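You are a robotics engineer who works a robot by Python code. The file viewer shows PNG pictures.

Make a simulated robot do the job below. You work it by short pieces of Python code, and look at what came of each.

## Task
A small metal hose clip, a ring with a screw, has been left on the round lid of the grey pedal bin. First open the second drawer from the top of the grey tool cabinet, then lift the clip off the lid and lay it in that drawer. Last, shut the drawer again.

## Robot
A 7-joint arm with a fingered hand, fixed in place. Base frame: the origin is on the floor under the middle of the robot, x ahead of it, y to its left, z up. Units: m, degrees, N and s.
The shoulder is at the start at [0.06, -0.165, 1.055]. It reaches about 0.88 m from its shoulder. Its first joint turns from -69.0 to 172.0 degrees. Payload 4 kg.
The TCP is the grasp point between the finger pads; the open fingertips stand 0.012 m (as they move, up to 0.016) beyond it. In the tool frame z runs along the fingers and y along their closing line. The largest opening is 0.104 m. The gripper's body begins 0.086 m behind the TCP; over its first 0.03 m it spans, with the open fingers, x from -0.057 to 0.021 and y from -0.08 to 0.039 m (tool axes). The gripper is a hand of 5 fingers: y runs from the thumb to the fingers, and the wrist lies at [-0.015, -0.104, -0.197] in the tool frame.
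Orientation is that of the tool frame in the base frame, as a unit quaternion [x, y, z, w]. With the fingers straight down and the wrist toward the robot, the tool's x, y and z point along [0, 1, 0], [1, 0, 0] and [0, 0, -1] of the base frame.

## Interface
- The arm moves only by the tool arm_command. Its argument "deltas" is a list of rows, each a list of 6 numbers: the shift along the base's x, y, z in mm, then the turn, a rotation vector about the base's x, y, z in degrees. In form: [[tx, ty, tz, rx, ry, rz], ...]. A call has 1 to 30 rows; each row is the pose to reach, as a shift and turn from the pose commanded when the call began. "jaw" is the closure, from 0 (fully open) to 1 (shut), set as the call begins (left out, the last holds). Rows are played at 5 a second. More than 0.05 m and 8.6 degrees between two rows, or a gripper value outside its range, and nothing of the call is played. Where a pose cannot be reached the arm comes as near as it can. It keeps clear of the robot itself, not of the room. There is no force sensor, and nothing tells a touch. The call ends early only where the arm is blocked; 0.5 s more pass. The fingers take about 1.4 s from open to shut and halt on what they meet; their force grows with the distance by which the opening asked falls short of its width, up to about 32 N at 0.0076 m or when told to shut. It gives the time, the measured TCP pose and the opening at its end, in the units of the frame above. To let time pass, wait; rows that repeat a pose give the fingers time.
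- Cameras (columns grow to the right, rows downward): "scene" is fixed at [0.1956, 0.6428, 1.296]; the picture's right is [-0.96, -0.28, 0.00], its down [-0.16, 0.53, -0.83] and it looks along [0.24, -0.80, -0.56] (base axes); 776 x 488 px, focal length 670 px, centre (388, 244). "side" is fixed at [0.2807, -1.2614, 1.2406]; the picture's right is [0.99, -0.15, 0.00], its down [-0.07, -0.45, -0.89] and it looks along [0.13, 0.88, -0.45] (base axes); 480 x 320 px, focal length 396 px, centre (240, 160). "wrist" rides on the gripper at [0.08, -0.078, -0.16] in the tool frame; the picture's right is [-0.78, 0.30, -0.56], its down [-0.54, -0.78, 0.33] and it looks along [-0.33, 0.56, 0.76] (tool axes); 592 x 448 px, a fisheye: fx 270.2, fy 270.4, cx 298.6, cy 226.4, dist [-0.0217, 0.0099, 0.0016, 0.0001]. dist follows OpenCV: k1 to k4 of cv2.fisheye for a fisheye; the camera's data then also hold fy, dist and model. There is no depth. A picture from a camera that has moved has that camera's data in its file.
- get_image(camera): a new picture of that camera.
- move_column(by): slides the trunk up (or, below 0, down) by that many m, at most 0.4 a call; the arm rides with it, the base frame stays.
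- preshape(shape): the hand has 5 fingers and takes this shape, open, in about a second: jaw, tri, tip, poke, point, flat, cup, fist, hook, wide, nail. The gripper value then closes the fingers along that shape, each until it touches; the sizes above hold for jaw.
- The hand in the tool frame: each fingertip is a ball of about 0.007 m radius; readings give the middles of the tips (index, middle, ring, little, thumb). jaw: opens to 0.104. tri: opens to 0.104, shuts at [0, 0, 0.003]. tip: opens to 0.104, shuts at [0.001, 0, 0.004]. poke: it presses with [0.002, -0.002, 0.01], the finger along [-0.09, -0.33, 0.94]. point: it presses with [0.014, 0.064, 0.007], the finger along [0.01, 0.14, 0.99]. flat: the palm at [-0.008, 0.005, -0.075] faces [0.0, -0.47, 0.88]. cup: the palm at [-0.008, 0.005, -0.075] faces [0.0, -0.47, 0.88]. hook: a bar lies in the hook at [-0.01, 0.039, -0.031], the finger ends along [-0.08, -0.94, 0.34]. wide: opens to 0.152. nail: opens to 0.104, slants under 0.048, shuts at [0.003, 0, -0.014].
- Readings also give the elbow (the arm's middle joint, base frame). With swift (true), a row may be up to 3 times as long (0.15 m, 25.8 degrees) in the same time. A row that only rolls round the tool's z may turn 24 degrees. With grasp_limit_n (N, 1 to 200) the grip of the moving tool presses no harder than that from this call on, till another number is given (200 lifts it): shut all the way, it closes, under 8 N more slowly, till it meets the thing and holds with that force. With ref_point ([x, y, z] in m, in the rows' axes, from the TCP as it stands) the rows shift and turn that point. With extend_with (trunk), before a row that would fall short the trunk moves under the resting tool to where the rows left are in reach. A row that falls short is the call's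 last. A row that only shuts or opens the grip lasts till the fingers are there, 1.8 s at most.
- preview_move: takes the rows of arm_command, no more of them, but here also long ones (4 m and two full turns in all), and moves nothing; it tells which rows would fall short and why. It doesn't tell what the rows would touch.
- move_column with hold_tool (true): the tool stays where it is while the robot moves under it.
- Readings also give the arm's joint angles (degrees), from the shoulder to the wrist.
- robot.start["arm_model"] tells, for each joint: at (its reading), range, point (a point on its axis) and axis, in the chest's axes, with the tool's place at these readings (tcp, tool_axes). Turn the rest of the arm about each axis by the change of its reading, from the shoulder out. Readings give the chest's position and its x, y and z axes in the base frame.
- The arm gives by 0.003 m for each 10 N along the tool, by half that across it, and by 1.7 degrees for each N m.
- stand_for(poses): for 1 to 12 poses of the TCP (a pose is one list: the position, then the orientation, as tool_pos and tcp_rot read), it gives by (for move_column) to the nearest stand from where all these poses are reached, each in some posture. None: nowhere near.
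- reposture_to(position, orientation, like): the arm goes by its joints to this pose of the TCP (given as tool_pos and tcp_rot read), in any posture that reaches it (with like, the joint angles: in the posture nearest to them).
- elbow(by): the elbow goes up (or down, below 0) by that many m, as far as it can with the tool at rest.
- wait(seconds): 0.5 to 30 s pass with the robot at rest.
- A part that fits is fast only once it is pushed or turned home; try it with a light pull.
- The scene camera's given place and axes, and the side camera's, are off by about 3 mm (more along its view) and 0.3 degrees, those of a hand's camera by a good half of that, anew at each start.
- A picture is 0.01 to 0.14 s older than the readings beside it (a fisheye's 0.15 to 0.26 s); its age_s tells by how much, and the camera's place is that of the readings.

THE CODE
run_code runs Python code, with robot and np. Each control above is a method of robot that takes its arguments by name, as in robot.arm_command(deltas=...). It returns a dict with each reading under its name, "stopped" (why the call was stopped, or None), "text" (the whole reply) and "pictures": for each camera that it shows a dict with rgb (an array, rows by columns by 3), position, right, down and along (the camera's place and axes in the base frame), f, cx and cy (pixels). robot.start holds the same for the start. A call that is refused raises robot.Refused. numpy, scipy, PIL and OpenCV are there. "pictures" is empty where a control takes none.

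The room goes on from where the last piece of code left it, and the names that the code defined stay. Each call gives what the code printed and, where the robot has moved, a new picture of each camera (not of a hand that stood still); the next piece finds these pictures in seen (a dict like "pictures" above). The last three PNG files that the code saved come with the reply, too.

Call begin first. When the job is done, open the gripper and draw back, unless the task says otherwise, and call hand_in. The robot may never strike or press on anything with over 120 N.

Request:
begin()

```text
The code runs in /workdir/runs/start0.
time: 0.0
tool_pos: [0.5384, -0.3195, 0.895]
tcp_rot: [0.707, 0.707, 0.0, -0.001]
gripper_width: 0.1032
shape: jaw
fingertips: [[0.0066, 0.0579, 0.0029], [-0.0107, 0.0588, 0.0039], [-0.0276, 0.0597, -0.0003], [-0.0428, 0.0571, -0.0189], [0.0005, -0.0588, 0.0018]]
joint angles: [58.1, 72.7, -45.3, 110.6, -114.2, 75.0, -146.5]
elbow: [0.1657, -0.4839, 1.0067]
trunk travel left (down, up): [-0.55, 0.36]
chest position: [0.0007, -0.0033, 1.0556]
chest axes: [[1.0, 0.0, -0.0019], [0.0, 1.0, 0.0036], [0.0019, -0.0036, 1.0]]
at 0 s; pictures: scene, wrist, side
```

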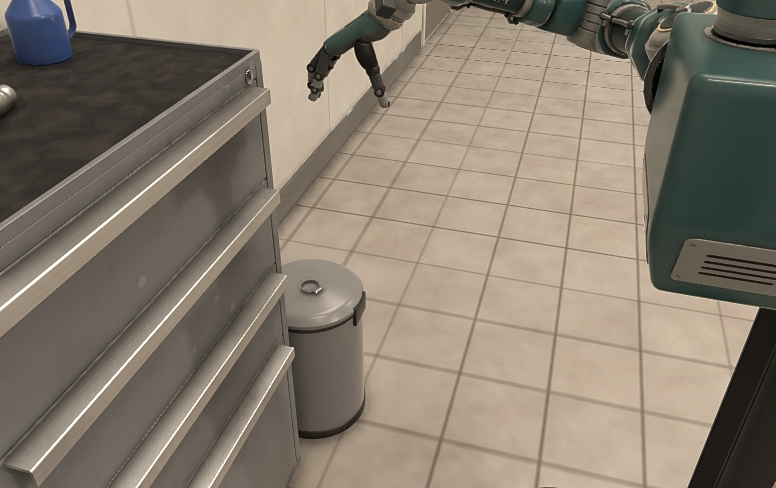

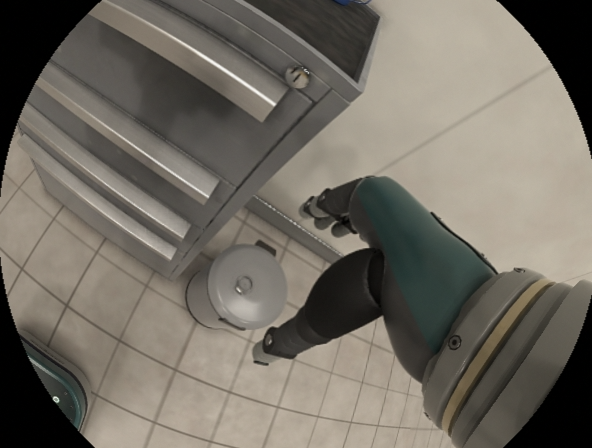

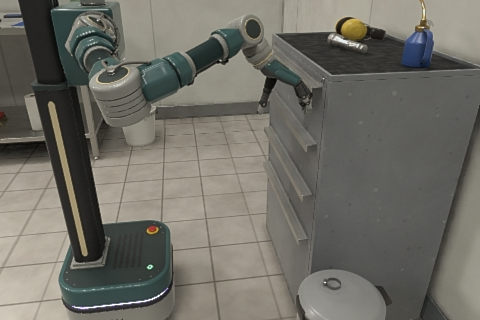

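```python
import numpy as np, cv2
from PIL import Image
s=robot.start
print(s.keys())
for k,v in s.items():
    if k not in('pictures','text'): print(k,v)
for c,p in s['pictures'].items():
    print(c,{k:v for k,v in p.items() if k!='rgb'})
def up(img,name,box=None,sc=2):
    im=Image.fromarray(img)
    if box: im=im.crop(box)
    im=im.resize((int(im.width*sc),int(im.height*sc)),Image.BICUBIC); im.save(name)
P=s['pictures']
up(P['scene']['rgb'],'a.png',(0,0,420,488),2.5)
up(P['side']['rgb'],'b.png',(220,0,480,320),4)
up(P['wrist']['rgb'],'c.png',(0,0,420,400),3)
```

```text
dict_keys(['stopped', 'text', 'time', 'tool_pos', 'tcp_rot', 'gripper_width', 'shape', 'fingertips', 'joint angles', 'elbow', 'trunk travel left (down, up)', 'chest position', 'chest axes', 'pictures', 'arm_model'])
stopped None
time 0.0
tool_pos [0.5384, -0.3195, 0.895]
tcp_rot [0.707, 0.707, 0.0, -0.001]
gripper_width 0.1032
shape jaw
fingertips [[0.0066, 0.0579, 0.0029], [-0.0107, 0.0588, 0.0039], [-0.0276, 0.0597, -0.0003], [-0.0428, 0.0571, -0.0189], [0.0005, -0.0588, 0.0018]]
joint angles [58.1, 72.7, -45.3, 110.6, -114.2, 75.0, -146.5]
elbow [0.1657, -0.4839, 1.0067]
trunk travel left (down, up) [-0.55, 0.36]
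chest position [0.0007, -0.0033, 1.0556]
chest axes [[1.0, 0.0, -0.0019], [0.0, 1.0, 0.0036], [0.0019, -0.0036, 1.0]]
arm_model {'at': [58.06, 72.66, -45.29, 110.57, -114.18, 75.04, -146.55], 'range': [[-66.0, 170.0], [-23.0, 147.0], [-147.0, 147.0], [2.0, 144.0], [-164.0, 164.0], [-115.0, 115.0], [-172.0, 172.0]], 'point': [[0.058, -0.0912, 0.0004], [0.058, -0.1612, 0.0006], [0.0838, -0.2586, -0.0151], [0.163, -0.4817, -0.0469], [0.2561, -0.4433, -0.0196], [0.4298, -0.3269, 0.0409], [0.463, -0.3272, -0.003]], 'axis': [[0.0, -1.0, 0.0036], [-0.5274, -0.0031, -0.8496], [0.2532, -0.9551, -0.1537], [-0.1957, -0.2062, 0.9587], [0.798, 0.5347, 0.2779], [-0.4398, 0.8321, -0.3381], [0.604, -0.0045, -0.7969]], 'slides': [False, False, False, False, False, False, False], 'tcp': [0.5347, -0.3131, -0.1562], 'tool_axes': [[-0.0006, 1.0, -0.0061], [1.0, 0.0006, 0.0028], [0.0028, -0.0061, -1.0]]}
scene {'position': array([0.1956, 0.6428, 1.296 ]), 'right': array([-0.9589, -0.2838,  0.    ]), 'down': array([-0.1581,  0.5341, -0.8305]), 'along': array([ 0.2357, -0.7964, -0.557 ]), 'f': 670.4, 'cx': 388.0, 'cy': 244.0, 'age_s': 0.092}
wrist {'position': array([ 0.4607, -0.2401,  1.0561]), 'right': array([ 0.2984, -0.7754,  0.5566]), 'down': array([-0.7753, -0.5371, -0.3325]), 'along': array([ 0.5568, -0.3323, -0.7613]), 'f': 270.2, 'cx': 298.6, 'cy': 226.4, 'fy': 270.4, 'dist': array([-0.0217,  0.0099,  0.0016,  0.0001]), 'model': 'fisheye', 'age_s': 0.235}
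side {'position': array([ 0.2807, -1.2614,  1.2406]), 'right': array([ 0.9885, -0.1511,  0.    ]), 'down': array([-0.0681, -0.4455, -0.8927]), 'along': array([ 0.1349,  0.8824, -0.4507]), 'f': 396.3, 'cx': 240.0, 'cy': 160.0, 'age_s': 0.094}
at 0 s; pictures: a.png, b.png, c.png
```

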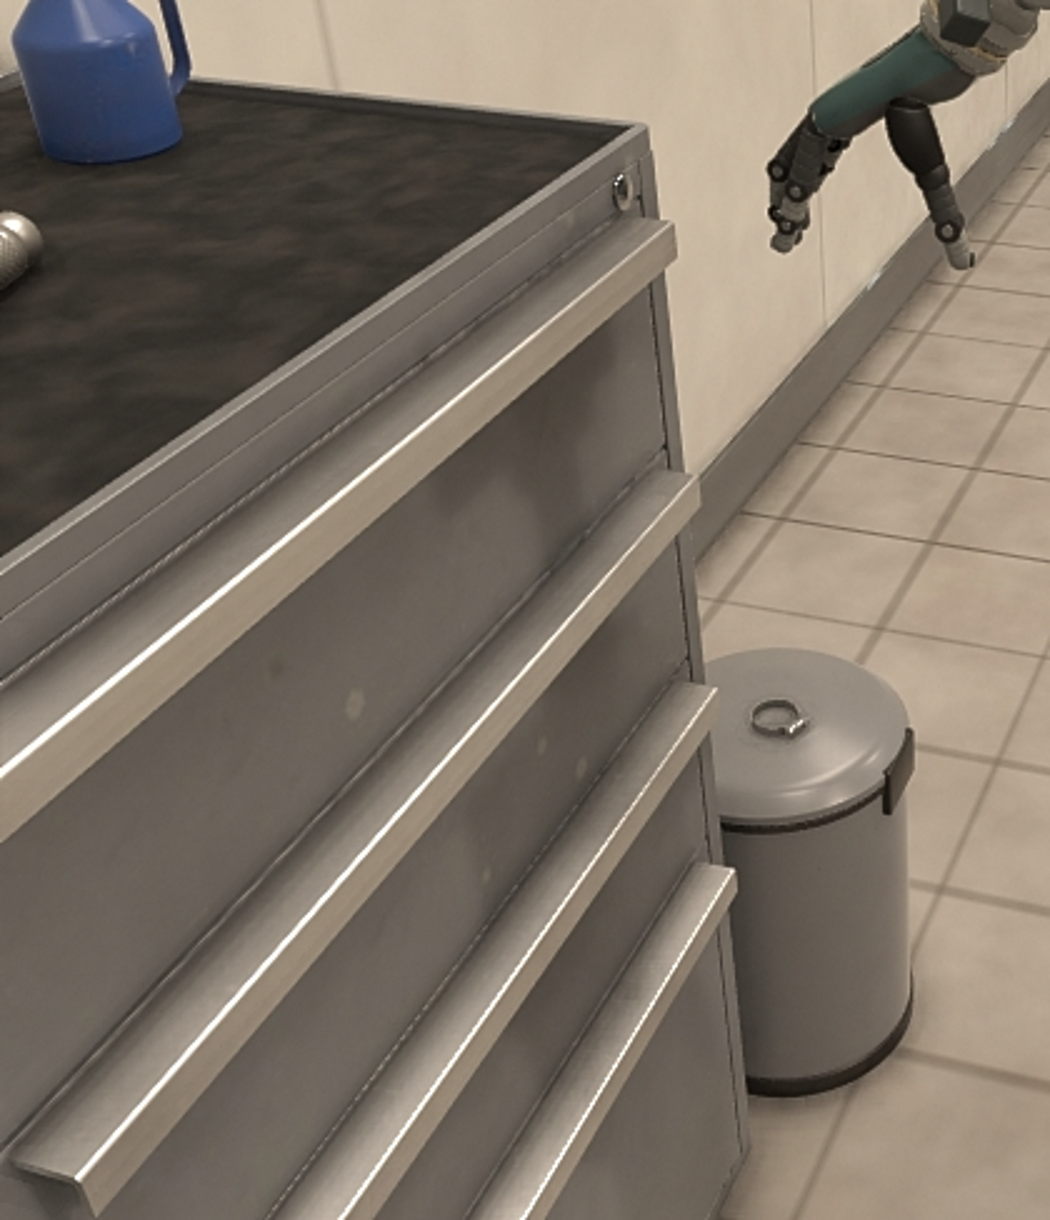

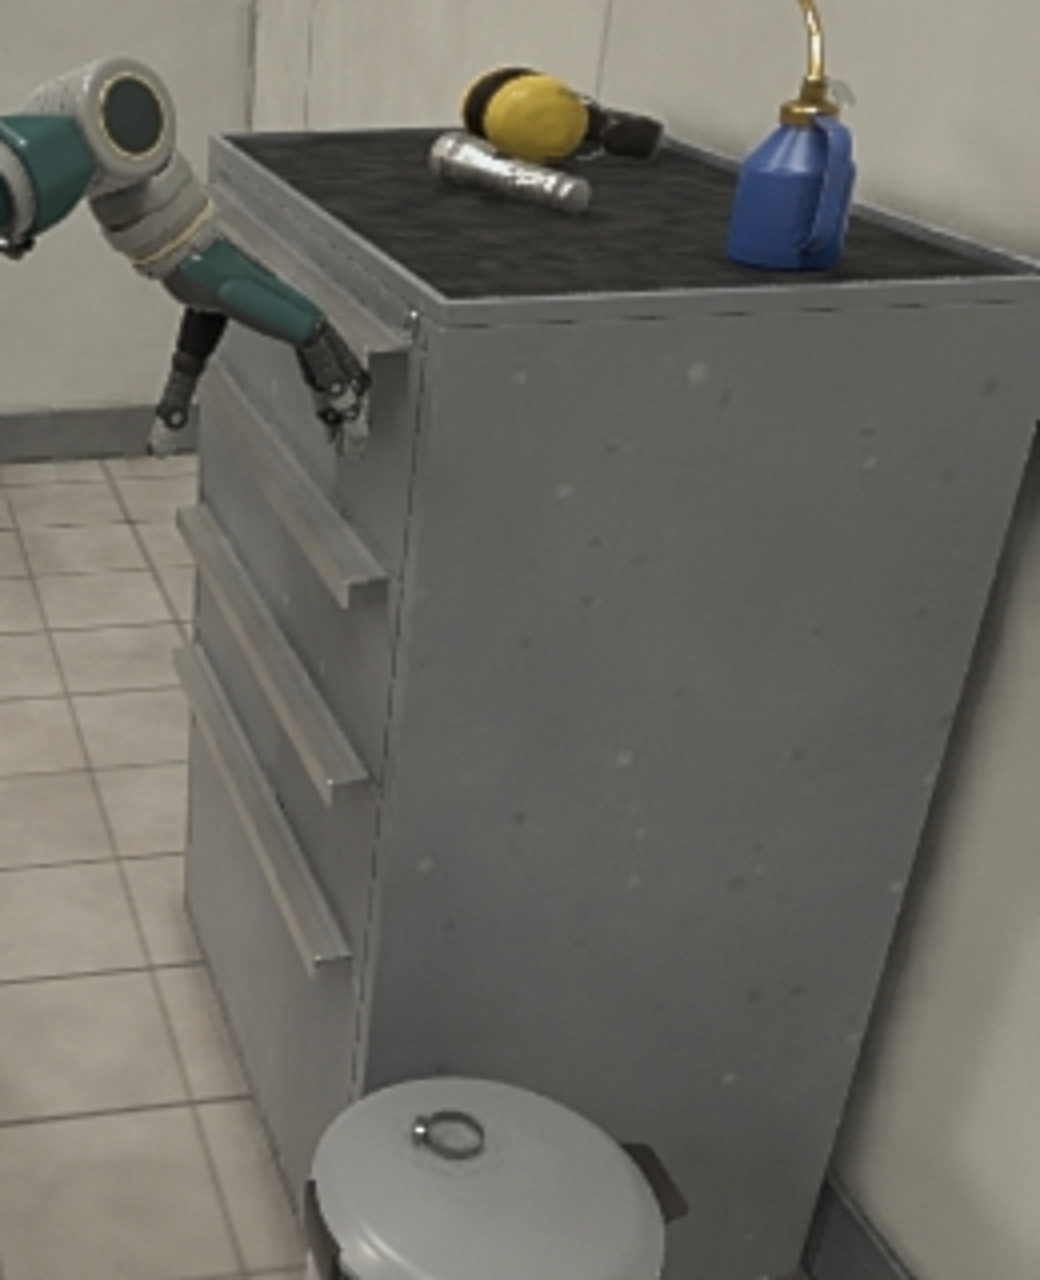

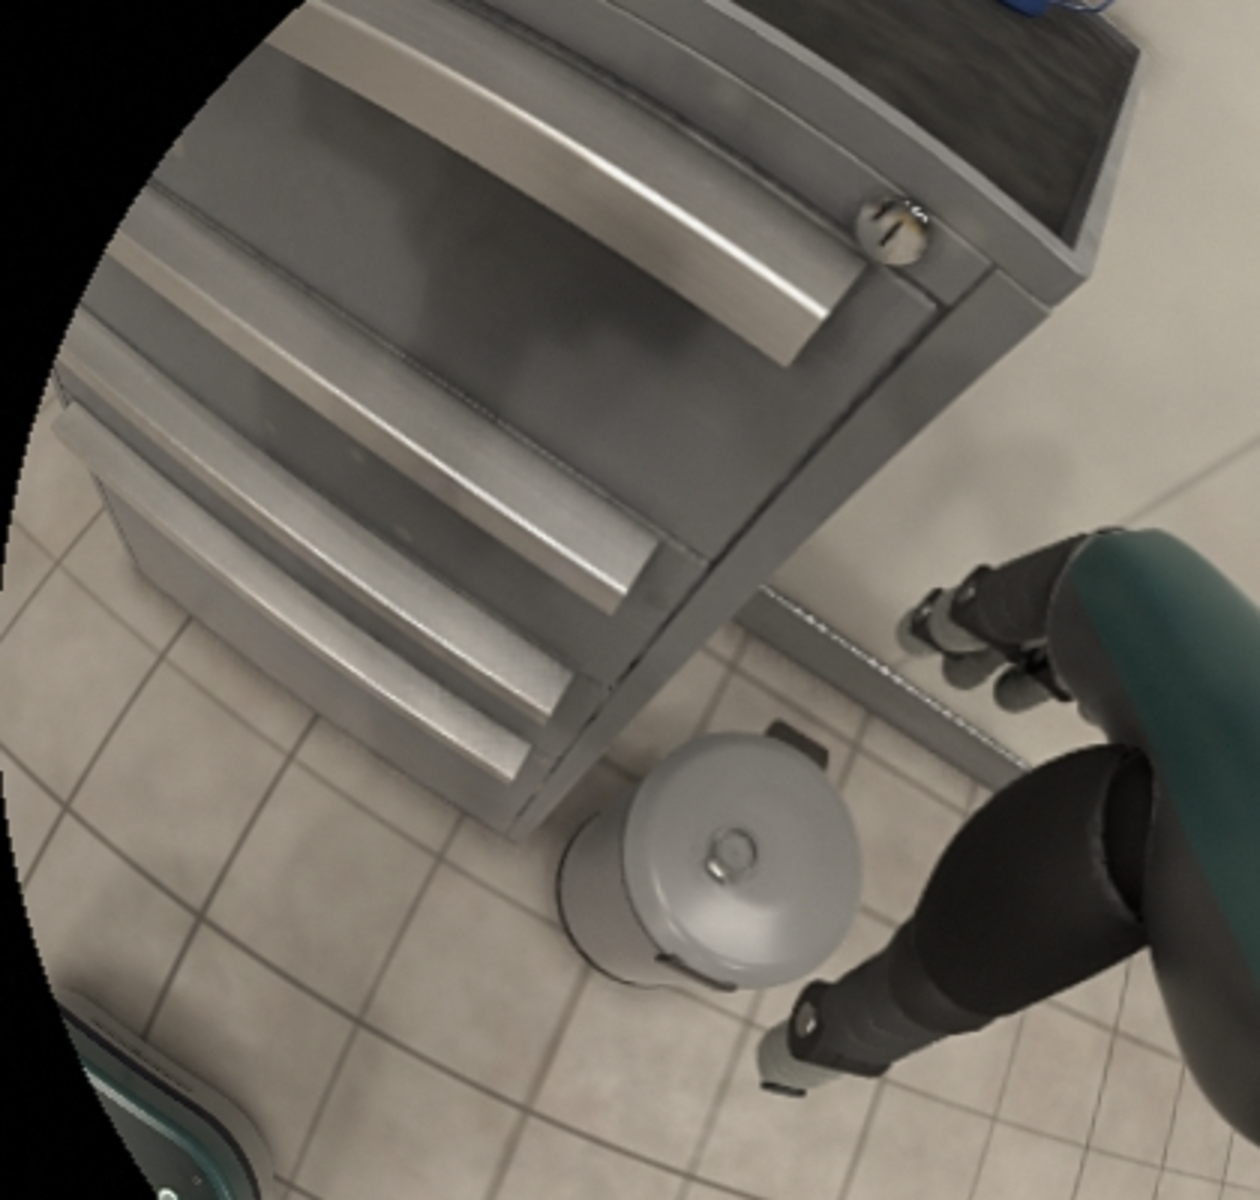

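```python
from scipy.spatial.transform import Rotation as Rot
def ray(p,u,v):
    if p.get('model')=='fisheye':
        K=np.array([[p['f'],0,p['cx']],[0,p['fy'],p['cy']],[0,0,1.]])
        xd=(u-p['cx'])/p['f']; yd=(v-p['cy'])/p['fy']; td=np.hypot(xd,yd); k=p['dist']; t=td
        for _ in range(20):
            t=td/(1+k[0]*t**2+k[1]*t**4+k[2]*t**6+k[3]*t**8)
        d=np.array([np.sin(t)*xd/max(td,1e-9),np.sin(t)*yd/max(td,1e-9),np.cos(t)])
    else:
        d=np.array([(u-p['cx'])/p['f'],(v-p['cy'])/p['f'],1.])
    w=d[0]*p['right']+d[1]*p['down']+d[2]*p['along']
    return np.array(p['position']),w/np.linalg.norm(w)
def proj(p,X):
    r=np.array(X)-p['position']; x,y,z=r@p['right'],r@p['down'],r@p['along']
    if p.get('model')=='fisheye':
        rr=np.hypot(x,y); t=np.arctan2(rr,z); k=p['dist']; td=t*(1+k[0]*t**2+k[1]*t**4+k[2]*t**6+k[3]*t**8)
        return np.array([p['cx']+p['f']*td*x/rr,p['cy']+p['fy']*td*y/rr])
    return np.array([p['cx']+p['f']*x/z,p['cy']+p['f']*y/z])
def tri(obs):
    A=np.zeros((3,3));b=np.zeros(3);rs=[]
    for p,u,v in obs:
        o,d=ray(p,u,v);M=np.eye(3)-np.outer(d,d);A+=M;b+=M@o;rs.append((o,M))
    X=np.linalg.solve(A,b)
    return X.round(4),[round(float(np.linalg.norm(M@(X-o))*1000),1) for o,M in rs]
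def onplane(p,u,v,ax,val):
    o,d=ray(p,u,v);return (o+d*(val-o[ax])/d[ax]).round(4)
S=lambda x,y:(P['scene'],x/2.5-.5,y/2.5-.5)
D=lambda x,y:(P['side'],220+x/4-.5,y/4-.5)
W=lambda x,y:(P['wrist'],x/3-.5,y/3-.5)
pts={'h1 front top':[S(675,223),D(368,351),W(827,319)],
'h1 bot':[S(676,254),D(368,375),W(790,368)],
'h1 root':[S(648,217),D(410,346),W(868,265)],
'h2 front top':[S(698,477),D(347,586),W(630,590)],
'h2 bot':[S(699,506),D(346,608),W(612,615)],
'h2 root':[S(667,470),D(388,580),W(660,542)],
'h3 ft':[S(717,690),D(331,783),W(552,712)],
'h4 ft':[S(736,870),D(317,960),W(515,775)],
'corner':[S(648,125),D(444,302),W(1087,277)],
'clip':[S(776,716),D(456,1134),W(735,852)],
'screw':[S(795,726),D(420,1132),W(718,872)],
'h2 far ft':[S(80,1182),D(192,378)],
}
for k,o in pts.items(): print(k,*tri(o))
```

```text
h1 front top [ 0.6394 -0.2381  0.9271] [3.1, 2.8, 2.3]
h1 bot [ 0.6401 -0.2378  0.9078] [3.7, 2.8, 3.8]
h1 root [ 0.6643 -0.2402  0.93  ] [3.4, 1.2, 2.6]
h2 front top [ 0.6408 -0.2385  0.7507] [4.3, 5.6, 2.8]
h2 bot [ 0.6404 -0.237   0.73  ] [5.2, 3.7, 3.5]
h2 root [ 0.668  -0.2393  0.753 ] [0.7, 1.8, 2.3]
h3 ft [ 0.6414 -0.2371  0.5772] [5.1, 5.1, 3.5]
h4 ft [ 0.6421 -0.2374  0.4031] [4.6, 5.3, 3.4]
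corner [ 0.673  -0.2835  0.9709] [4.1, 3.1, 3.4]
clip [ 0.6889 -0.4383  0.3953] [6.0, 4.9, 3.3]
screw [ 0.6657 -0.431   0.3942] [8.4, 6.4, 4.2]
h2 far ft [0.6486 0.3355 0.7352] [6.9, 6.9]
at 0 s; pictures: none, as the robot has not moved
```

```python
for z in (0.745,0.75,0.755):
    print(z,onplane(*S(698,477),2,z),onplane(*S(80,1182),2,z),onplane(*S(667,470),2,z),onplane(*S(8,1160),2,z))
print(onplane(*D(444,302),2,0.971),onplane(*D(214,135),2,0.971),onplane(*D(1040,276),2,0.971))
print(onplane(*S(648,125),2,0.971),onplane(*S(0,572),2,0.971))
last=s
def rd(r):
    global last
    last=r
    print('t',r['time'],'pos',r['tool_pos'],'rot',r['tcp_rot'],'w',r['gripper_width'],'stop',r['stopped'],'J',r['joint angles'],'elb',r['elbow'],'trunk',r['trunk travel left (down, up)'])
    return r
def cur(): return np.array(last['tool_pos']),Rot.from_quat(last['tcp_rot'])
def rows_to(p0,R0,p1,R1,step=0.03,astep=6,base=None):
    pb,Rb=base if base else (p0,R0)
    rv=(R1*R0.inv()).as_rotvec()
    n=int(max(1,np.ceil(np.linalg.norm(p1-p0)/step),np.ceil(np.degrees(np.linalg.norm(rv))/astep)))
    out=[]
    for i in range(1,n+1):
        t=i/n; p=p0+(p1-p0)*t; R=Rot.from_rotvec(rv*t)*R0
        out.append([*((p-pb)*1000),*np.degrees((R*Rb.inv()).as_rotvec())])
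    return [[float(x) for x in r] for r in out]
def goto(p=None,R=None,step=0.03,astep=6,preview=False,**kw):
    p0,R0=cur()
    p=p0 if p is None else np.array(p,float); R=R0 if R is None else R
    rows=rows_to(p0,R0,p,R,step,astep)
    if preview:
        r=robot.preview_move(deltas=rows[:30]);print(r['text']);return r
    assert len(rows)<=30,len(rows)
    return rd(robot.arm_command(deltas=rows,**kw))
def shift(d,step=0.03,**kw):
    d=np.array(d,float);n=int(max(1,np.ceil(np.linalg.norm(d)/step)))
    return rd(robot.arm_command(deltas=[[float(x) for x in d*1000*i/n]+[0,0,0] for i in range(1,n+1)],**kw))
def axes(y,z):
    z=np.array(z,float);z/=np.linalg.norm(z);y=np.array(y,float);y-=z*(y@z);y/=np.linalg.norm(y)
    return Rot.from_matrix(np.c_[np.cross(y,z),y,z])
shift([-0.08,0,0])
r=rd(robot.preshape(shape='hook'));print(r['text'])
```

```text
0.745 [ 0.6502 -0.248   0.745 ] [0.6495 0.3386 0.745 ] [ 0.6743 -0.2509  0.745 ] [0.6842 0.3381 0.745 ]
0.75 [ 0.6461 -0.2399  0.75  ] [0.6454 0.3414 0.75  ] [ 0.6699 -0.2428  0.75  ] [0.6798 0.3408 0.75  ]
0.755 [ 0.642  -0.2318  0.755 ] [0.6412 0.3442 0.755 ] [ 0.6656 -0.2347  0.755 ] [0.6753 0.3436 0.755 ]
[ 0.671  -0.2802  0.971 ] [0.6708 0.3908 0.971 ] [ 1.1052 -0.276   0.971 ]
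[ 0.6753 -0.2792  0.971 ] [0.6763 0.2532 0.971 ]
t 1.8 pos [0.4581, -0.3198, 0.8971] rot [0.707, 0.707, 0.0, -0.001] w 0.1034 stop None J [52.6, 88.6, -44.0, 125.3, -108.5, 68.0, -140.5] elb [0.0872, -0.5046, 1.0542] trunk [-0.55, 0.36]
t 3.4 pos [0.458, -0.3199, 0.897] rot [0.707, 0.707, 0.0, -0.001] w 0.0399 stop None J [52.6, 88.6, -44.0, 125.3, -108.5, 68.0, -140.4] elb [0.0872, -0.5046, 1.0542] trunk [-0.55, 0.36]
time: 3.4
tool_pos: [0.458, -0.3199, 0.897]
tcp_rot: [0.707, 0.707, 0.0, -0.001]
gripper_width: 0.0399
shape: hook
fingertips: [[0.0076, 0.0353, -0.0132], [-0.0099, 0.0402, -0.0085], [-0.0274, 0.034, -0.014], [-0.047, 0.0254, -0.0274], [0.0486, 0.049, -0.0418]]
joint angles: [52.6, 88.6, -44.0, 125.3, -108.5, 68.0, -140.4]
elbow: [0.0872, -0.5046, 1.0542]
trunk travel left (down, up): [-0.55, 0.36]
chest position: [0.0022, -0.0042, 1.0553]
chest axes: [[1.0, 0.0, -0.0013], [0.0, 1.0, 0.0037], [0.0013, -0.0037, 1.0]]
at 3 s; pictures: scene, wrist, side
```

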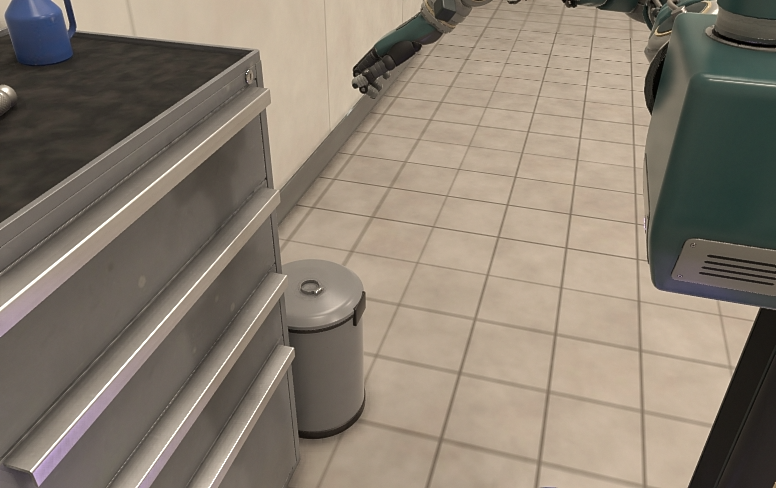

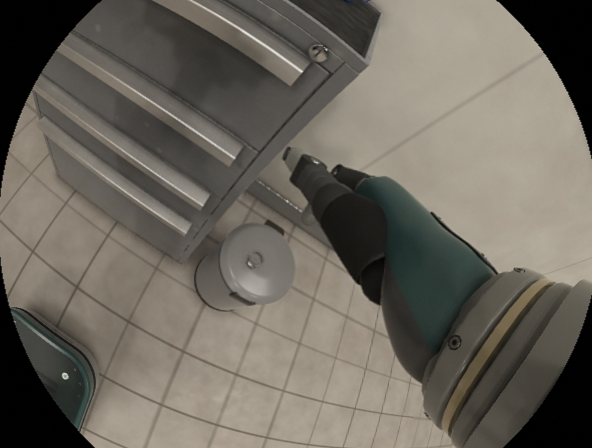

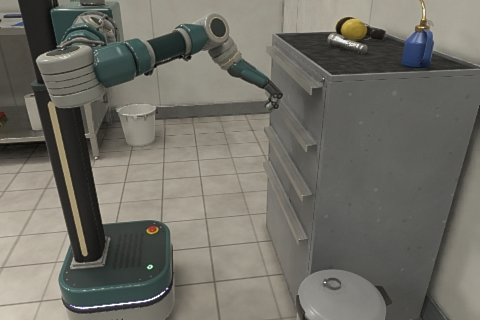

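```python
def Rup(pitch,yaw=0):
    a=np.radians(pitch)
    return Rot.from_euler('z',yaw,degrees=True)*axes([np.sin(a),0,-np.cos(a)],[np.cos(a),0,np.sin(a)])
def pose(p,R): return [float(x) for x in list(p)+list(R.as_quat())]
for pitch in (0,20):
  for y in (0.05,-0.05):
    R=Rup(pitch)
    r=robot.stand_for(poses=[pose([x,y,z],R) for x,z in((0.55,0.74),(0.66,0.74),(0.66,0.78),(0.52,0.78),(0.40,0.78),(0.40,0.74))])
    print(pitch,y,r['text'])
p0,R0=cur()
for pitch in (0,20):
    R=Rup(pitch)
    rows=rows_to(p0,R0,np.array([0.5,0.0,0.78]),R,0.04,8)
    print(len(rows),robot.preview_move(deltas=rows)['text'])
```

```text
0 0.05 by: 0.0
0 -0.05 by: 0.0
20 0.05 by: 0.0
20 -0.05 by: 0.0
23 would fall short: row 16, 17, 18, 19, 20, 21, 22 (row 16: joint 5 at its end (1 is at the shoulder); short by 0.006 m and 3.0 degrees; another posture of the arm reaches the last pose; with extend_with the robot looks for a place from which the rows are in reach)
fingertips at the last pose, as now bent (base frame): [[0.485, -0.007, 0.743], [0.491, 0.011, 0.738], [0.485, 0.029, 0.744], [0.471, 0.048, 0.753], [0.457, -0.047, 0.73]]
23 would fall short: row 17, 18, 19, 20, 21, 22, 23 (row 17: the arm would meet the robot's body; short by 0.006 m and 3.0 degrees; another posture of the arm reaches the last pose; with extend_with the robot looks for a place from which the rows are in reach)
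fingertips at the last pose, as now bent (base frame): [[0.498, -0.007, 0.741], [0.505, 0.011, 0.738], [0.498, 0.029, 0.742], [0.481, 0.048, 0.745], [0.477, -0.047, 0.718]]
at 3 s; pictures: scene, wrist, side
```

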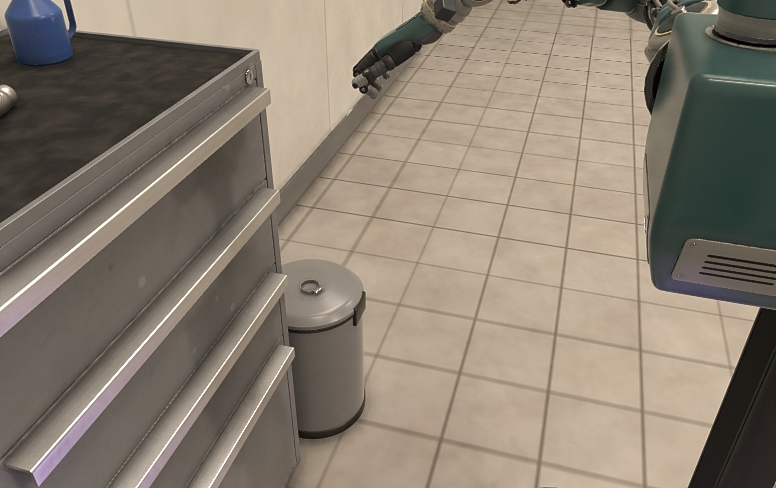

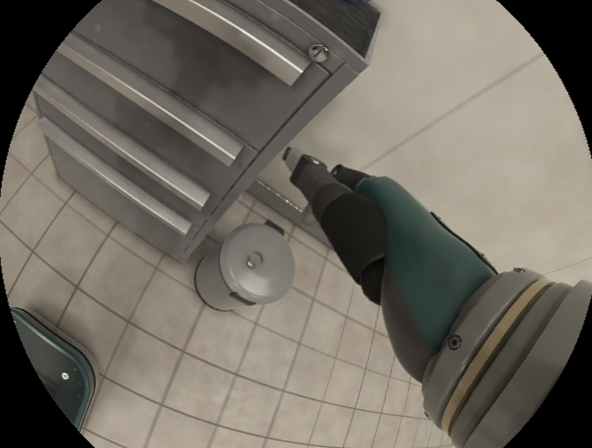

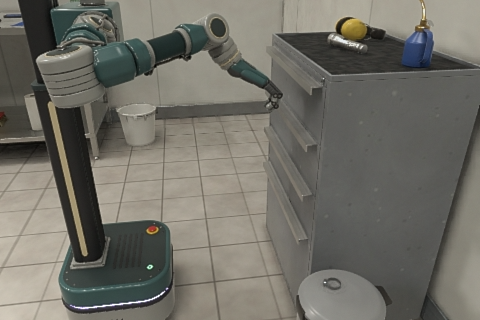

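```python
from scipy.optimize import least_squares
AM=s['arm_model']; q_at=np.array(AM['at']); RNG=np.array(AM['range']); PT=np.array(AM['point']); AX=np.array(AM['axis'])
def fk(q,cz=None):
    R=np.eye(3);t=np.zeros(3);pts=[]
    for i in range(7):
        pts.append(R@PT[i]+t)
        Ri=Rot.from_rotvec(AX[i]/np.linalg.norm(AX[i])*np.radians(q[i]-q_at[i])).as_matrix()
        t=R@(PT[i]-Ri@PT[i])+t; R=R@Ri
    C=np.array(last['chest axes']).T; c=np.array(last['chest position'])
    if cz is not None: c[2]=cz
    return C@(R@np.array(AM['tcp'])+t)+c, Rot.from_matrix(C@R@np.array(AM['tool_axes']).T), np.array([C@p+c for p in pts])
print(fk(last['joint angles']))
def ik(p,R,q0,cz=None,w=0.0005):
    def f(q):
        a,b,_=fk(q,cz); return np.r_[(a-p)*10,(b*R.inv()).as_rotvec()*2,w*np.radians(q-q0)]
    r=least_squares(f,np.clip(q0,RNG[:,0]+1,RNG[:,1]-1),bounds=(RNG[:,0],RNG[:,1]));return r.x,np.linalg.norm(r.fun[:6])
rng=np.random.default_rng(0)
for tgt in ([0.5,0.03,0.78],[0.66,0.03,0.78],[0.40,0.03,0.78]):
    print(tgt)
    for i in range(14):
        q,e=ik(np.array(tgt),Rup(15),rng.uniform(RNG[:,0],RNG[:,1]))
        if e<1e-3: print(q.round(0),fk(q)[2][3].round(2))
```

```text
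(array([ 0.45740827, -0.31680085,  0.89948545]), Rotation.from_matrix(array([[-5.84450066e-04,  9.99999368e-01,  9.59979856e-04],
                            [ 9.99999723e-01,  5.84892632e-04, -4.60799828e-04],
                            [-4.61361022e-04,  9.59710275e-04, -9.99999433e-01]])), array([[ 0.06020052, -0.09540148,  1.05528716],
       [ 0.06019583, -0.16540222,  1.0552284 ],
       [ 0.06215228, -0.26734746,  1.05368751],
       [ 0.08652421, -0.50496911,  1.05315651],
       [ 0.17971107, -0.46047512,  1.06812177],
       [ 0.35286642, -0.33170497,  1.09669533],
       [ 0.38599026, -0.33176377,  1.05273649]]))
[0.5, 0.03, 0.78]
[ 101.  -11. -147.  117.   26.  -93.  -23.] [ 0.39 -0.09  1.1 ]
[ -10.   -9.  -35.  117.  -47.  -53. -147.] [ 0.02 -0.1   0.72]
[  -6.   -3.  -39.  117.  -47.  -58. -140.] [ 0.04 -0.14  0.72]
[-19. -23. -26. 117. 134.  40.  17.] [-0.02 -0.02  0.76]
[  92.    0. -138.  117. -164.   98.  143.] [ 0.4  -0.15  1.05]
[0.66, 0.03, 0.78]
[  26.    5.  -45.   91.  -29.  -60. -126.] [ 0.22 -0.18  0.76]
[ 48.  17. -75.  91. 164.  70.  81.] [ 0.31 -0.25  0.84]
[ 13. -16. -20.  91. 143.  46.  27.] [ 0.15 -0.07  0.74]
[  11.  -23.  -13.   91.  -38.  -41. -162.] [ 0.14 -0.03  0.75]
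[  94.    3. -138.   91. -164.   70.  134.] [ 0.4  -0.17  1.06]
[0.4, 0.03, 0.78]
[ -4.  13. -62. 127. 125.  77.  58.] [ 0.05 -0.22  0.72]
[ 17.  20. -80. 127. 133.  95.  72.] [ 0.16 -0.26  0.74]
[  2.  16. -67. 127. 127.  82.  61.] [ 0.08 -0.24  0.72]
[  38.   20.  -99.  127.  -34. -108.  -92.] [ 0.26 -0.26  0.8 ]
[ -41.  -23.  -33.  127.  -57.  -30. -160.] [-0.13 -0.02  0.81]
[  42.   20. -102.  127.  -32. -110.  -89.] [ 0.27 -0.26  0.81]
at 3 s; pictures: none, as the robot has not moved
```

```python
q0=np.array(last['joint angles'])
for tgt in ([0.46,-0.2,0.85],[0.46,-0.32,0.85],[0.48,-0.05,0.8]):
    q,e=ik(np.array(tgt),Rup(15),np.array([0,25,-45,120,-50,-65,-130.]))
    print(tgt,q.round(0),e)
    for t in np.linspace(0,1,7):
        a,b,pp=fk(q0+(q-q0)*t); print('  ',a.round(2),'elb',pp[3].round(2),'wr',pp[5].round(2))
```

```text
[0.46, -0.2, 0.85] [ -19.   15.   -1.  144.   -1.  -57. -164.] 0.020141392487331218
   [ 0.46 -0.32  0.9 ] elb [ 0.09 -0.5   1.05] wr [ 0.35 -0.33  1.1 ]
   [ 0.44 -0.13  0.9 ] elb [ 0.13 -0.49  1.  ] wr [ 0.36 -0.28  1.05]
   [ 0.41 -0.02  0.98] elb [ 0.15 -0.47  0.93] wr [ 0.36 -0.23  1.01]
   [ 0.42 -0.02  1.07] elb [ 0.14 -0.43  0.85] wr [ 0.34 -0.21  0.97]
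   [ 0.46 -0.09  1.08] elb [ 0.1  -0.38  0.79] wr [ 0.31 -0.19  0.94]
   [ 0.49 -0.17  0.99] elb [ 0.04 -0.32  0.75] wr [ 0.28 -0.18  0.92]
   [ 0.46 -0.2   0.85] elb [-0.03 -0.26  0.74] wr [ 0.24 -0.19  0.9 ]
[0.46, -0.32, 0.85] [  9.  97. -52. 137. -29. -48. -65.] 4.642204756078041e-07
   [ 0.46 -0.32  0.9 ] elb [ 0.09 -0.5   1.05] wr [ 0.35 -0.33  1.1 ]
   [ 0.44 -0.23  0.88] elb [ 0.08 -0.51  1.05] wr [ 0.35 -0.33  1.06]
   [ 0.43 -0.16  0.89] elb [ 0.08 -0.51  1.06] wr [ 0.34 -0.32  1.02]
   [ 0.44 -0.14  0.92] elb [ 0.07 -0.51  1.06] wr [ 0.32 -0.32  0.98]
   [ 0.47 -0.17  0.93] elb [ 0.07 -0.51  1.07] wr [ 0.3  -0.31  0.95]
   [ 0.48 -0.24  0.9 ] elb [ 0.07 -0.51  1.07] wr [ 0.27 -0.31  0.92]
   [ 0.46 -0.32  0.85] elb [ 0.07 -0.5   1.08] wr [ 0.24 -0.31  0.9 ]
[0.48, -0.05, 0.8] [   0.   20.  -44.  130.  -36.  -69. -130.] 7.334745069648993e-08
   [ 0.46 -0.32  0.9 ] elb [ 0.09 -0.5   1.05] wr [ 0.35 -0.33  1.1 ]
   [ 0.46 -0.15  0.88] elb [ 0.13 -0.49  1.  ] wr [ 0.37 -0.28  1.03]
   [ 0.45 -0.03  0.92] elb [ 0.16 -0.47  0.94] wr [ 0.37 -0.23  0.97]
   [0.45 0.02 0.98] elb [ 0.17 -0.43  0.87] wr [ 0.36 -0.18  0.92]
   [ 0.48 -0.    0.99] elb [ 0.15 -0.39  0.81] wr [ 0.33 -0.13  0.88]
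   [ 0.51 -0.04  0.92] elb [ 0.12 -0.33  0.76] wr [ 0.3  -0.08  0.86]
   [ 0.48 -0.05  0.8 ] elb [ 0.08 -0.27  0.73] wr [ 0.26 -0.04  0.85]
at 3 s; pictures: none, as the robot has not moved
```

```python
r=rd(robot.reposture_to(position=[0.47,-0.30,0.83],orientation=[float(x) for x in Rup(15).as_quat()],like=[9,85,-52,133,-29,-48,-70]))
goto([0.54,0.03,0.76],Rup(15),preview=True)
```

```text
t 6.6 pos [0.4694, -0.3011, 0.8302] rot [0.428, -0.432, 0.562, -0.561] w 0.0399 stop None J [21.9, 88.7, -63.9, 136.2, -26.4, -50.5, -73.1] elb [0.0763, -0.5058, 1.0345] trunk [-0.55, 0.36]
every row is in reach
fingertips at the last pose, as now bent (base frame): [[0.534, 0.023, 0.724], [0.54, 0.041, 0.721], [0.534, 0.06, 0.725], [0.517, 0.078, 0.732], [0.513, -0.018, 0.703]]
at 7 s; pictures: scene, wrist, side
```

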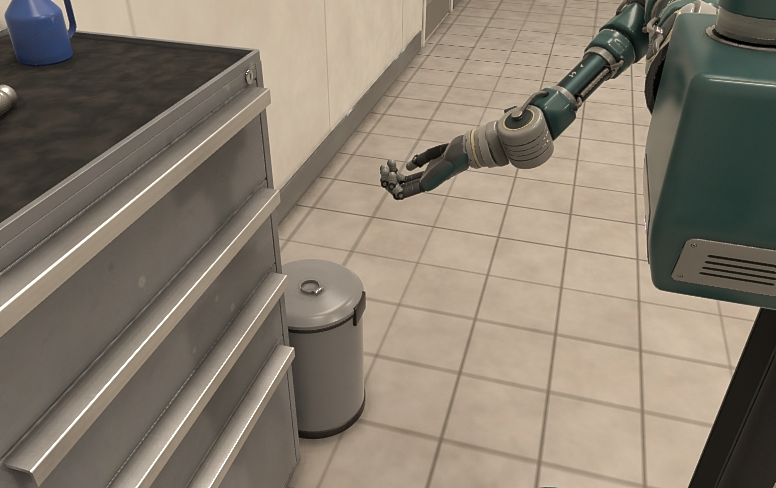

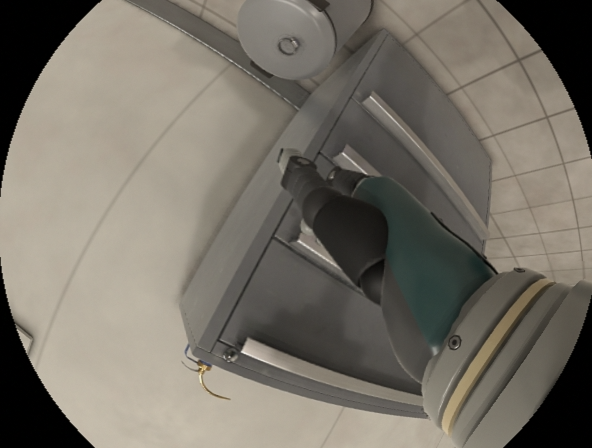

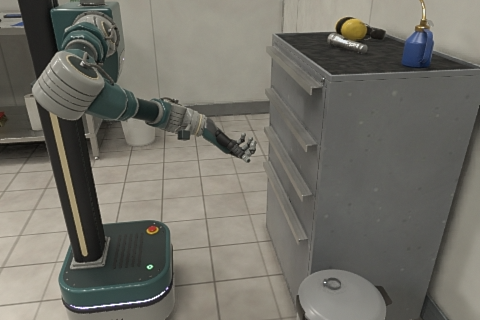

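```python
def snap(c='wrist'):
    r=robot.get_image(camera=c);return r['pictures'][c]
V={}
goto([0.57,-0.22,0.72],Rup(15)); robot.wait(seconds=0.5); V[1]=snap()
goto([0.58,-0.10,0.70],Rup(15)); robot.wait(seconds=0.5); V[2]=snap()
def crop(p,X,name,h=60,sc=8,marks=()):
    u,v=proj(p,X);u0,v0=int(u-h),int(v-h)
    im=Image.fromarray(p['rgb']).crop((u0,v0,u0+2*h,v0+2*h)).resize((2*h*sc,2*h*sc),Image.BICUBIC)
    a=np.array(im)
    for M in marks:
        m=(proj(p,M)+.5-[u0,v0])*sc; cv2.circle(a,(int(m[0]),int(m[1])),4,(255,0,0),1)
    Image.fromarray(a).save(name); print(name,'origin',u0,v0,'scale',sc)
    return lambda x,y:(p,u0+x/sc-.5,v0+y/sc-.5)
mk=[[0.643,-0.238,0.751],[0.643,-0.238,0.73],[0.672,-0.238,0.751]]
f1=crop(V[1],[0.65,-0.238,0.745],'a.png',marks=mk)
f2=crop(V[2],[0.65,-0.238,0.745],'b.png',marks=mk)
```

```text
t 8.3 pos [0.5705, -0.2197, 0.7183] rot [-0.433, 0.429, -0.558, 0.562] w 0.0399 stop None J [26.4, 56.2, -65.8, 110.5, -27.0, -49.9, -86.3] elb [0.159, -0.436, 0.877] trunk [-0.55, 0.36]
t 10.4 pos [0.5803, -0.1006, 0.7013] rot [0.428, -0.432, 0.563, -0.56] w 0.0399 stop None J [28.4, 37.0, -68.9, 104.8, -29.5, -61.3, -93.2] elb [0.2024, -0.3559, 0.8104] trunk [-0.55, 0.36]
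a.png origin 169 225 scale 8
b.png origin 50 172 scale 8
at 11 s; pictures: scene, wrist, side, a.png, b.png
```

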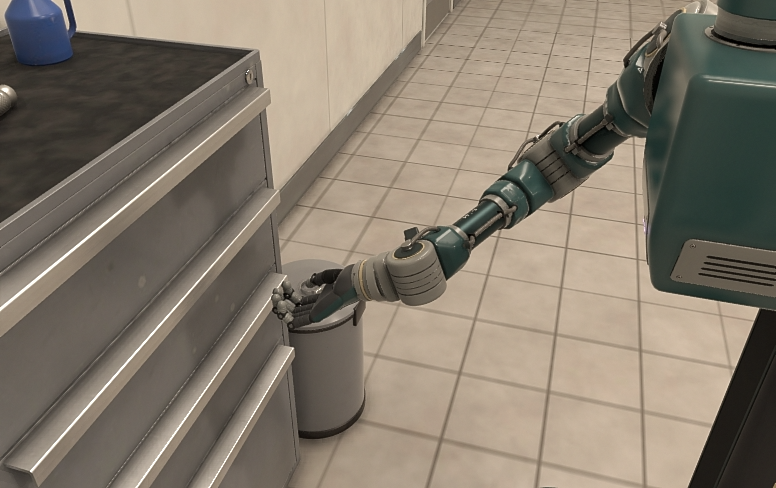

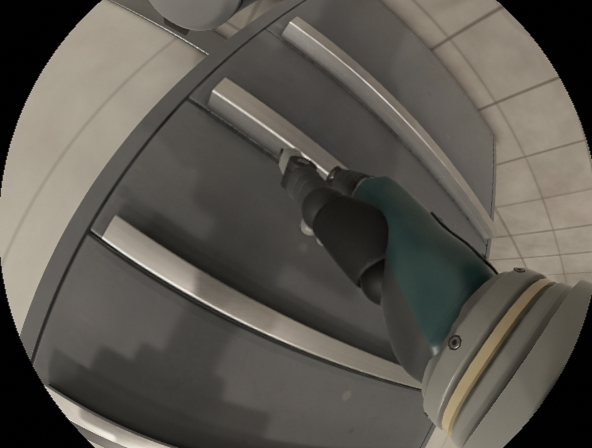

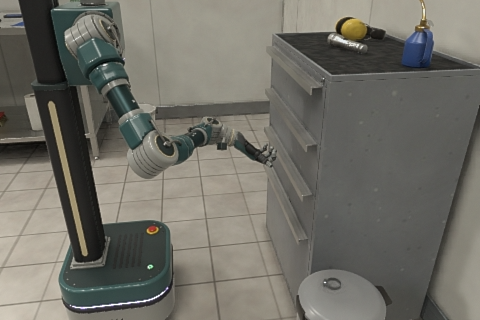

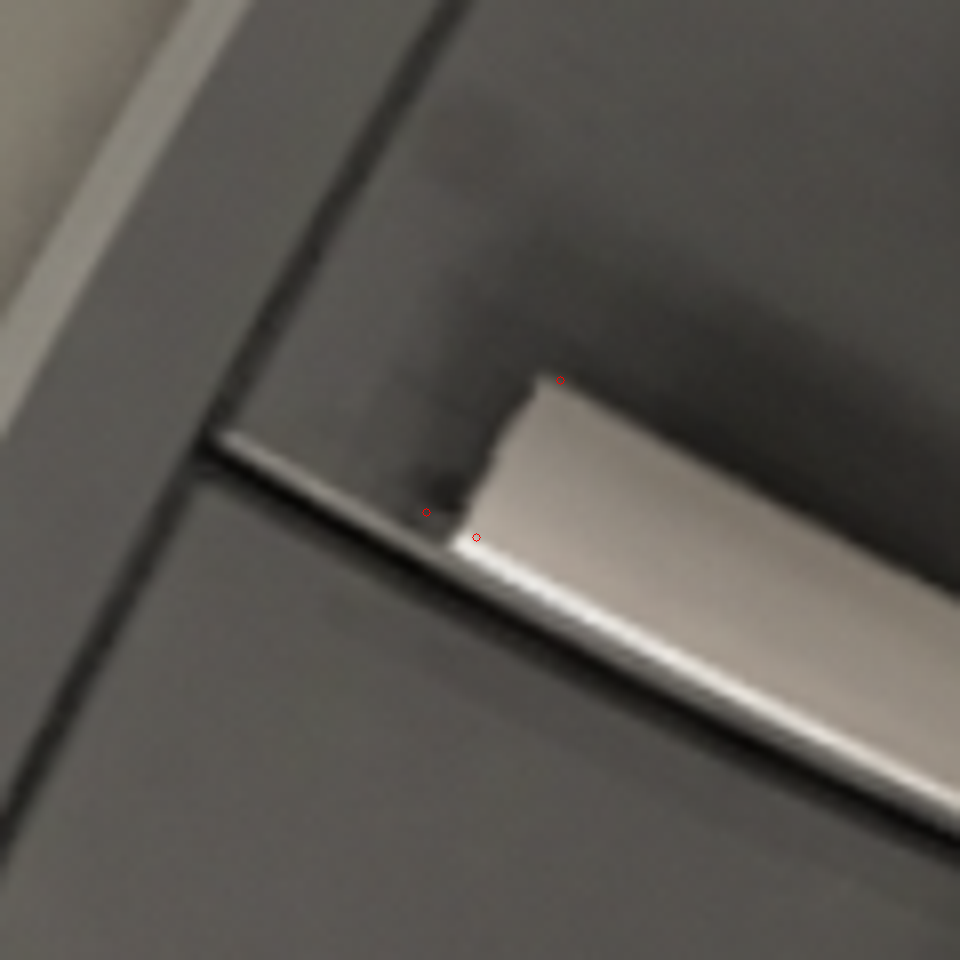

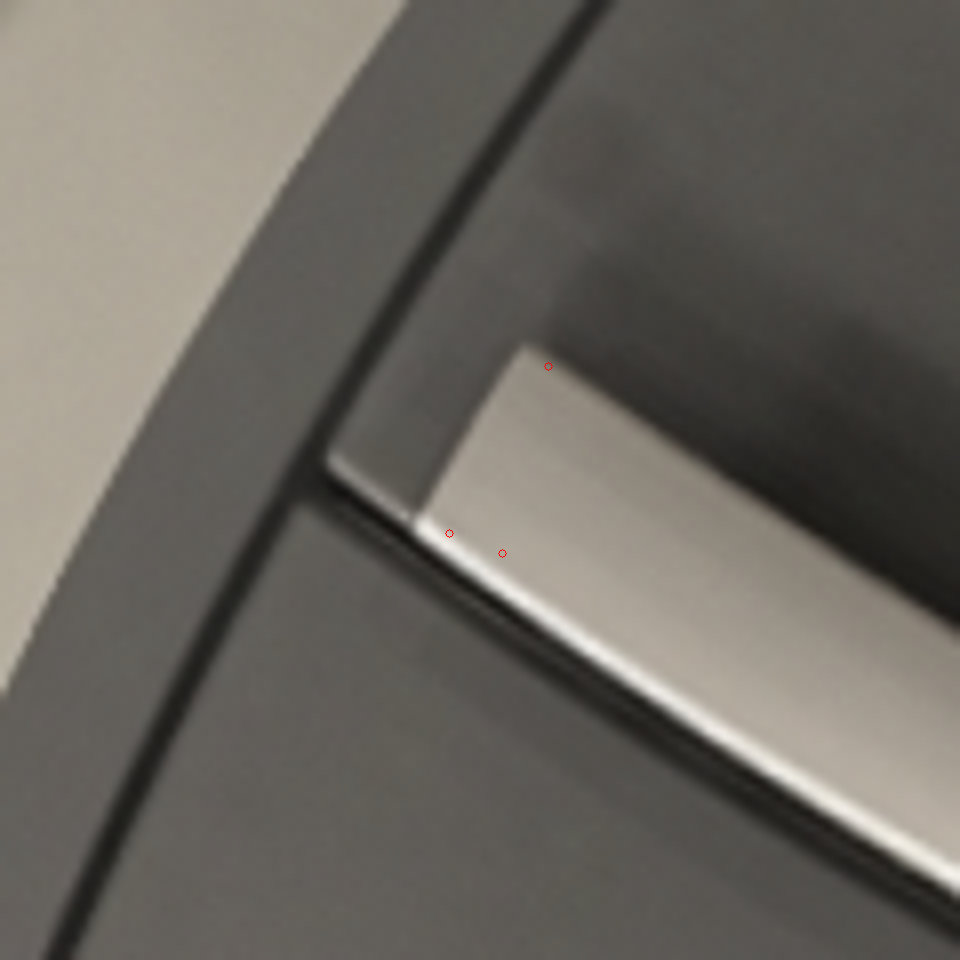

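```python
print('lip top',tri([f1(450,548),f2(413,522)]),tri([f1(450,548),f2(413,522),W(630,590)]))
print('lip bot',tri([f1(540,372),f2(524,342)]),tri([f1(540,372),f2(524,342),W(612,615)]))
print('drawer corner',tri([f1(218,432),f2(326,457)]),tri([f1(218,432),f2(326,457),W(708,563)]))
for y in (-0.20,-0.1):
  pass
up(seen['scene']['rgb'],'a.png',(220,230,400,370),6)
```

```text
lip top (array([ 0.6393, -0.2412,  0.7529]), [0.8, 0.8]) (array([ 0.641 , -0.2411,  0.753 ]), [0.8, 1.0, 0.4])
lip bot (array([ 0.6408, -0.2412,  0.73  ]), [0.6, 0.6]) (array([ 0.639 , -0.2409,  0.73  ]), [1.0, 0.5, 0.7])
drawer corner (array([ 0.6773, -0.266 ,  0.755 ]), [0.3, 0.3]) (array([ 0.675 , -0.2651,  0.7548]), [1.3, 0.4, 1.4])
at 11 s; pictures: a.png
```

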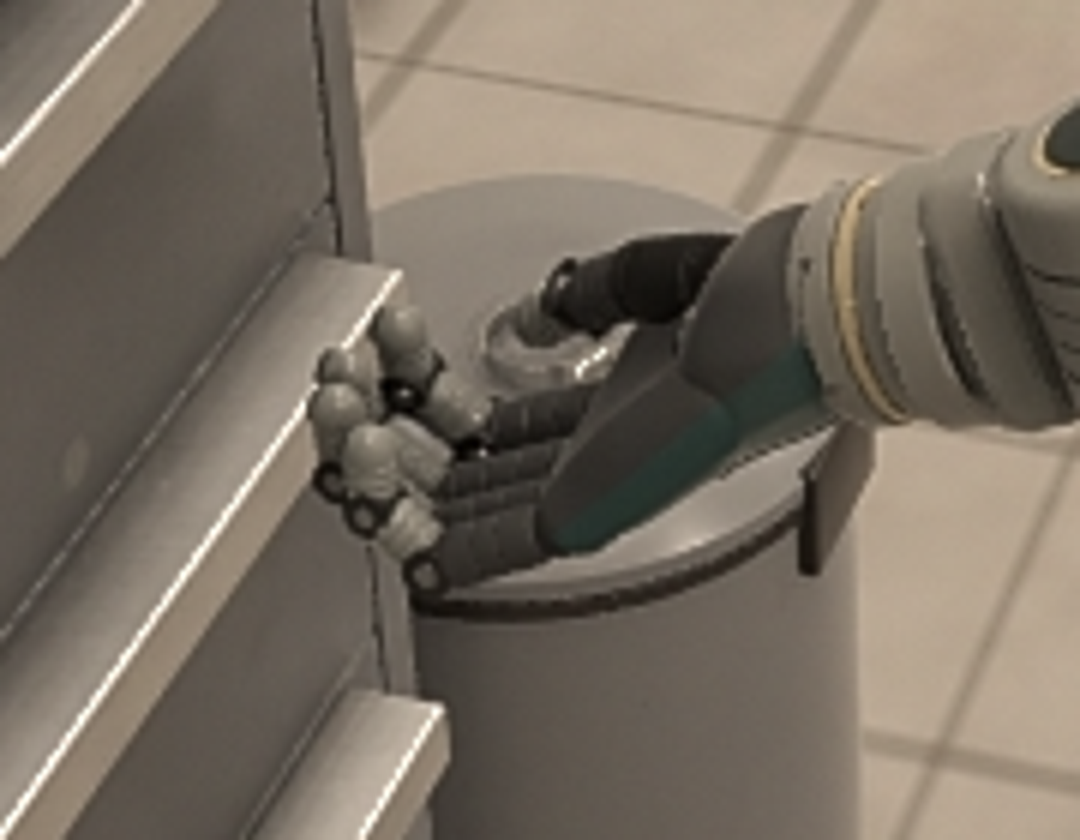

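```python
tips=np.array(last['fingertips'])
Rh=Rot.from_euler('z',-13,degrees=True)*Rot.from_euler('x',-4,degrees=True)*Rup(24)
tw=Rh.apply(tips);print(tw.round(4))
print('wrist',Rh.apply([-0.015,-0.104,-0.197]))
mid=np.array([(tw[:4,0].max()+tw[:4,0].min())/2,tw[:4,1].mean(),tw[:4,2].max()])
pH=np.array([0.659,0.04,0.741])-mid
print(pH,(pH+tw).round(4))
p0,R0=cur()
wp=[pH+[-0.06,0,-0.026],pH+[0,0,-0.026],pH,pH+[-0.13,0,0],pH+[-0.26,0,0],pH+[-0.26,0,-0.03],pH+[-0.30,0,-0.03]]
rows=[[float(x) for x in [*((p-p0)*1000),*np.degrees((Rh*R0.inv()).as_rotvec())]] for p in wp]
print(robot.preview_move(deltas=rows)['text'])
```

```text
[[-0.0034 -0.01   -0.0358]
 [ 0.0077  0.0061 -0.0381]
 [ 0.0055  0.0255 -0.0372]
 [-0.0083  0.0479 -0.0341]
 [-0.0301 -0.0481 -0.0576]]
wrist [-0.21297276  0.06559109  0.01379901]
[0.65929642 0.02263013 0.77505882] [[ 0.6559  0.0126  0.7392]
 [ 0.667   0.0287  0.737 ]
 [ 0.6648  0.0481  0.7378]
 [ 0.651   0.0706  0.741 ]
 [ 0.6292 -0.0255  0.7174]]
every row is in reach
fingertips at the last pose, as now bent (base frame): [[0.356, 0.014, 0.709], [0.366, 0.03, 0.707], [0.364, 0.05, 0.708], [0.351, 0.072, 0.711], [0.329, -0.024, 0.688]]
at 11 s; pictures: scene, wrist, side
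```

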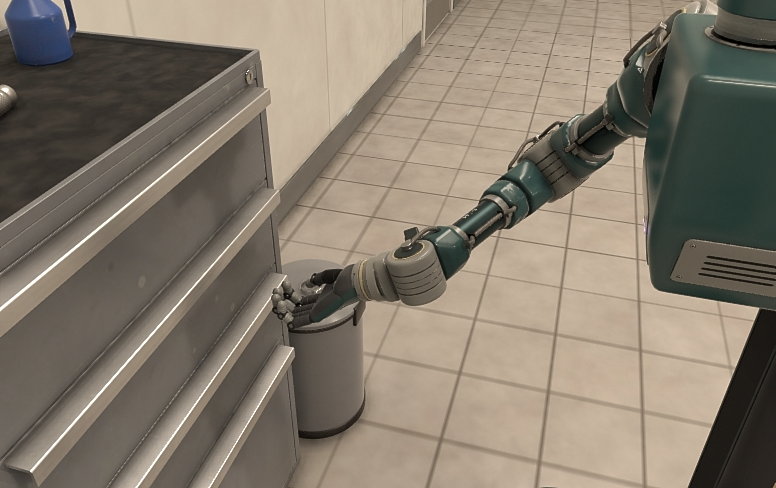

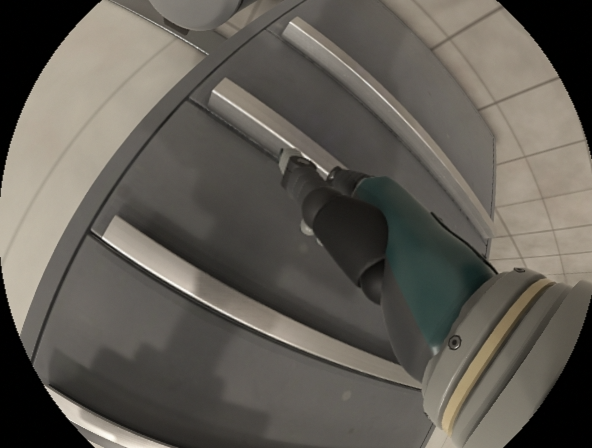

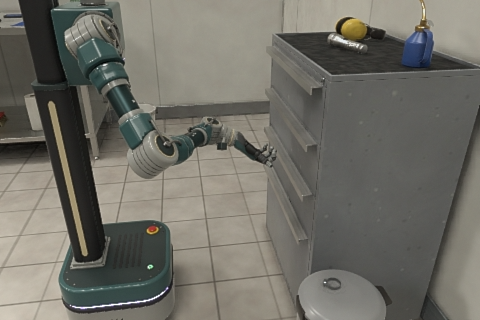

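```python
Rh=Rot.from_euler('z',-16,degrees=True)*Rot.from_euler('x',-4,degrees=True)*Rup(20)
tw=Rh.apply(tips)
mid=np.array([(tw[:4,0].max()+tw[:4,0].min())/2,tw[:4,1].mean(),tw[:4,2].max()])
pH=np.array([0.659,0.02,0.741])-mid
print(pH,(pH+tw).round(4))
goto(pH+[-0.06,0,-0.027],Rh)
def tipsw():
    p,R=cur();return (p+R.apply(np.array(last['fingertips']))).round(4)
print(tipsw())
rd(robot.wait(seconds=0.5))
sc=snap('scene')
crop(sc,tipsw()[1],'a.png',h=70,sc=7,marks=list(tipsw())+[[0.64,0.02,0.753],[0.64,0.02,0.73],[0.675,0.02,0.753]])
```

```text
[0.66014675 0.00198057 0.77366968] [[ 0.6538 -0.0071  0.738 ]
 [ 0.6656  0.0084  0.7353]
 [ 0.6646  0.0278  0.7366]
 [ 0.6524  0.051   0.741 ]
 [ 0.6235 -0.0432  0.7175]]
t 12.2 pos [0.5975, 0.0036, 0.7475] rot [0.372, -0.44, 0.665, -0.476] w 0.0399 stop None J [34.3, 10.8, -70.1, 90.1, -37.0, -85.8, -98.7] elb [0.257, -0.2094, 0.7803] trunk [-0.55, 0.36]
[[ 0.591  -0.0057  0.7119]
 [ 0.6027  0.0098  0.709 ]
 [ 0.6016  0.0293  0.7103]
 [ 0.5893  0.0524  0.7147]
 [ 0.5607 -0.042   0.6918]]
t 12.7 pos [0.5998, 0.004, 0.7474] rot [0.372, -0.44, 0.665, -0.476] w 0.0399 stop None J [34.3, 10.8, -70.1, 89.9, -36.9, -85.7, -98.6] elb [0.257, -0.2094, 0.7803] trunk [-0.55, 0.36]
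a.png origin 163 235 scale 7
at 13 s; pictures: scene, wrist, side, a.png
```

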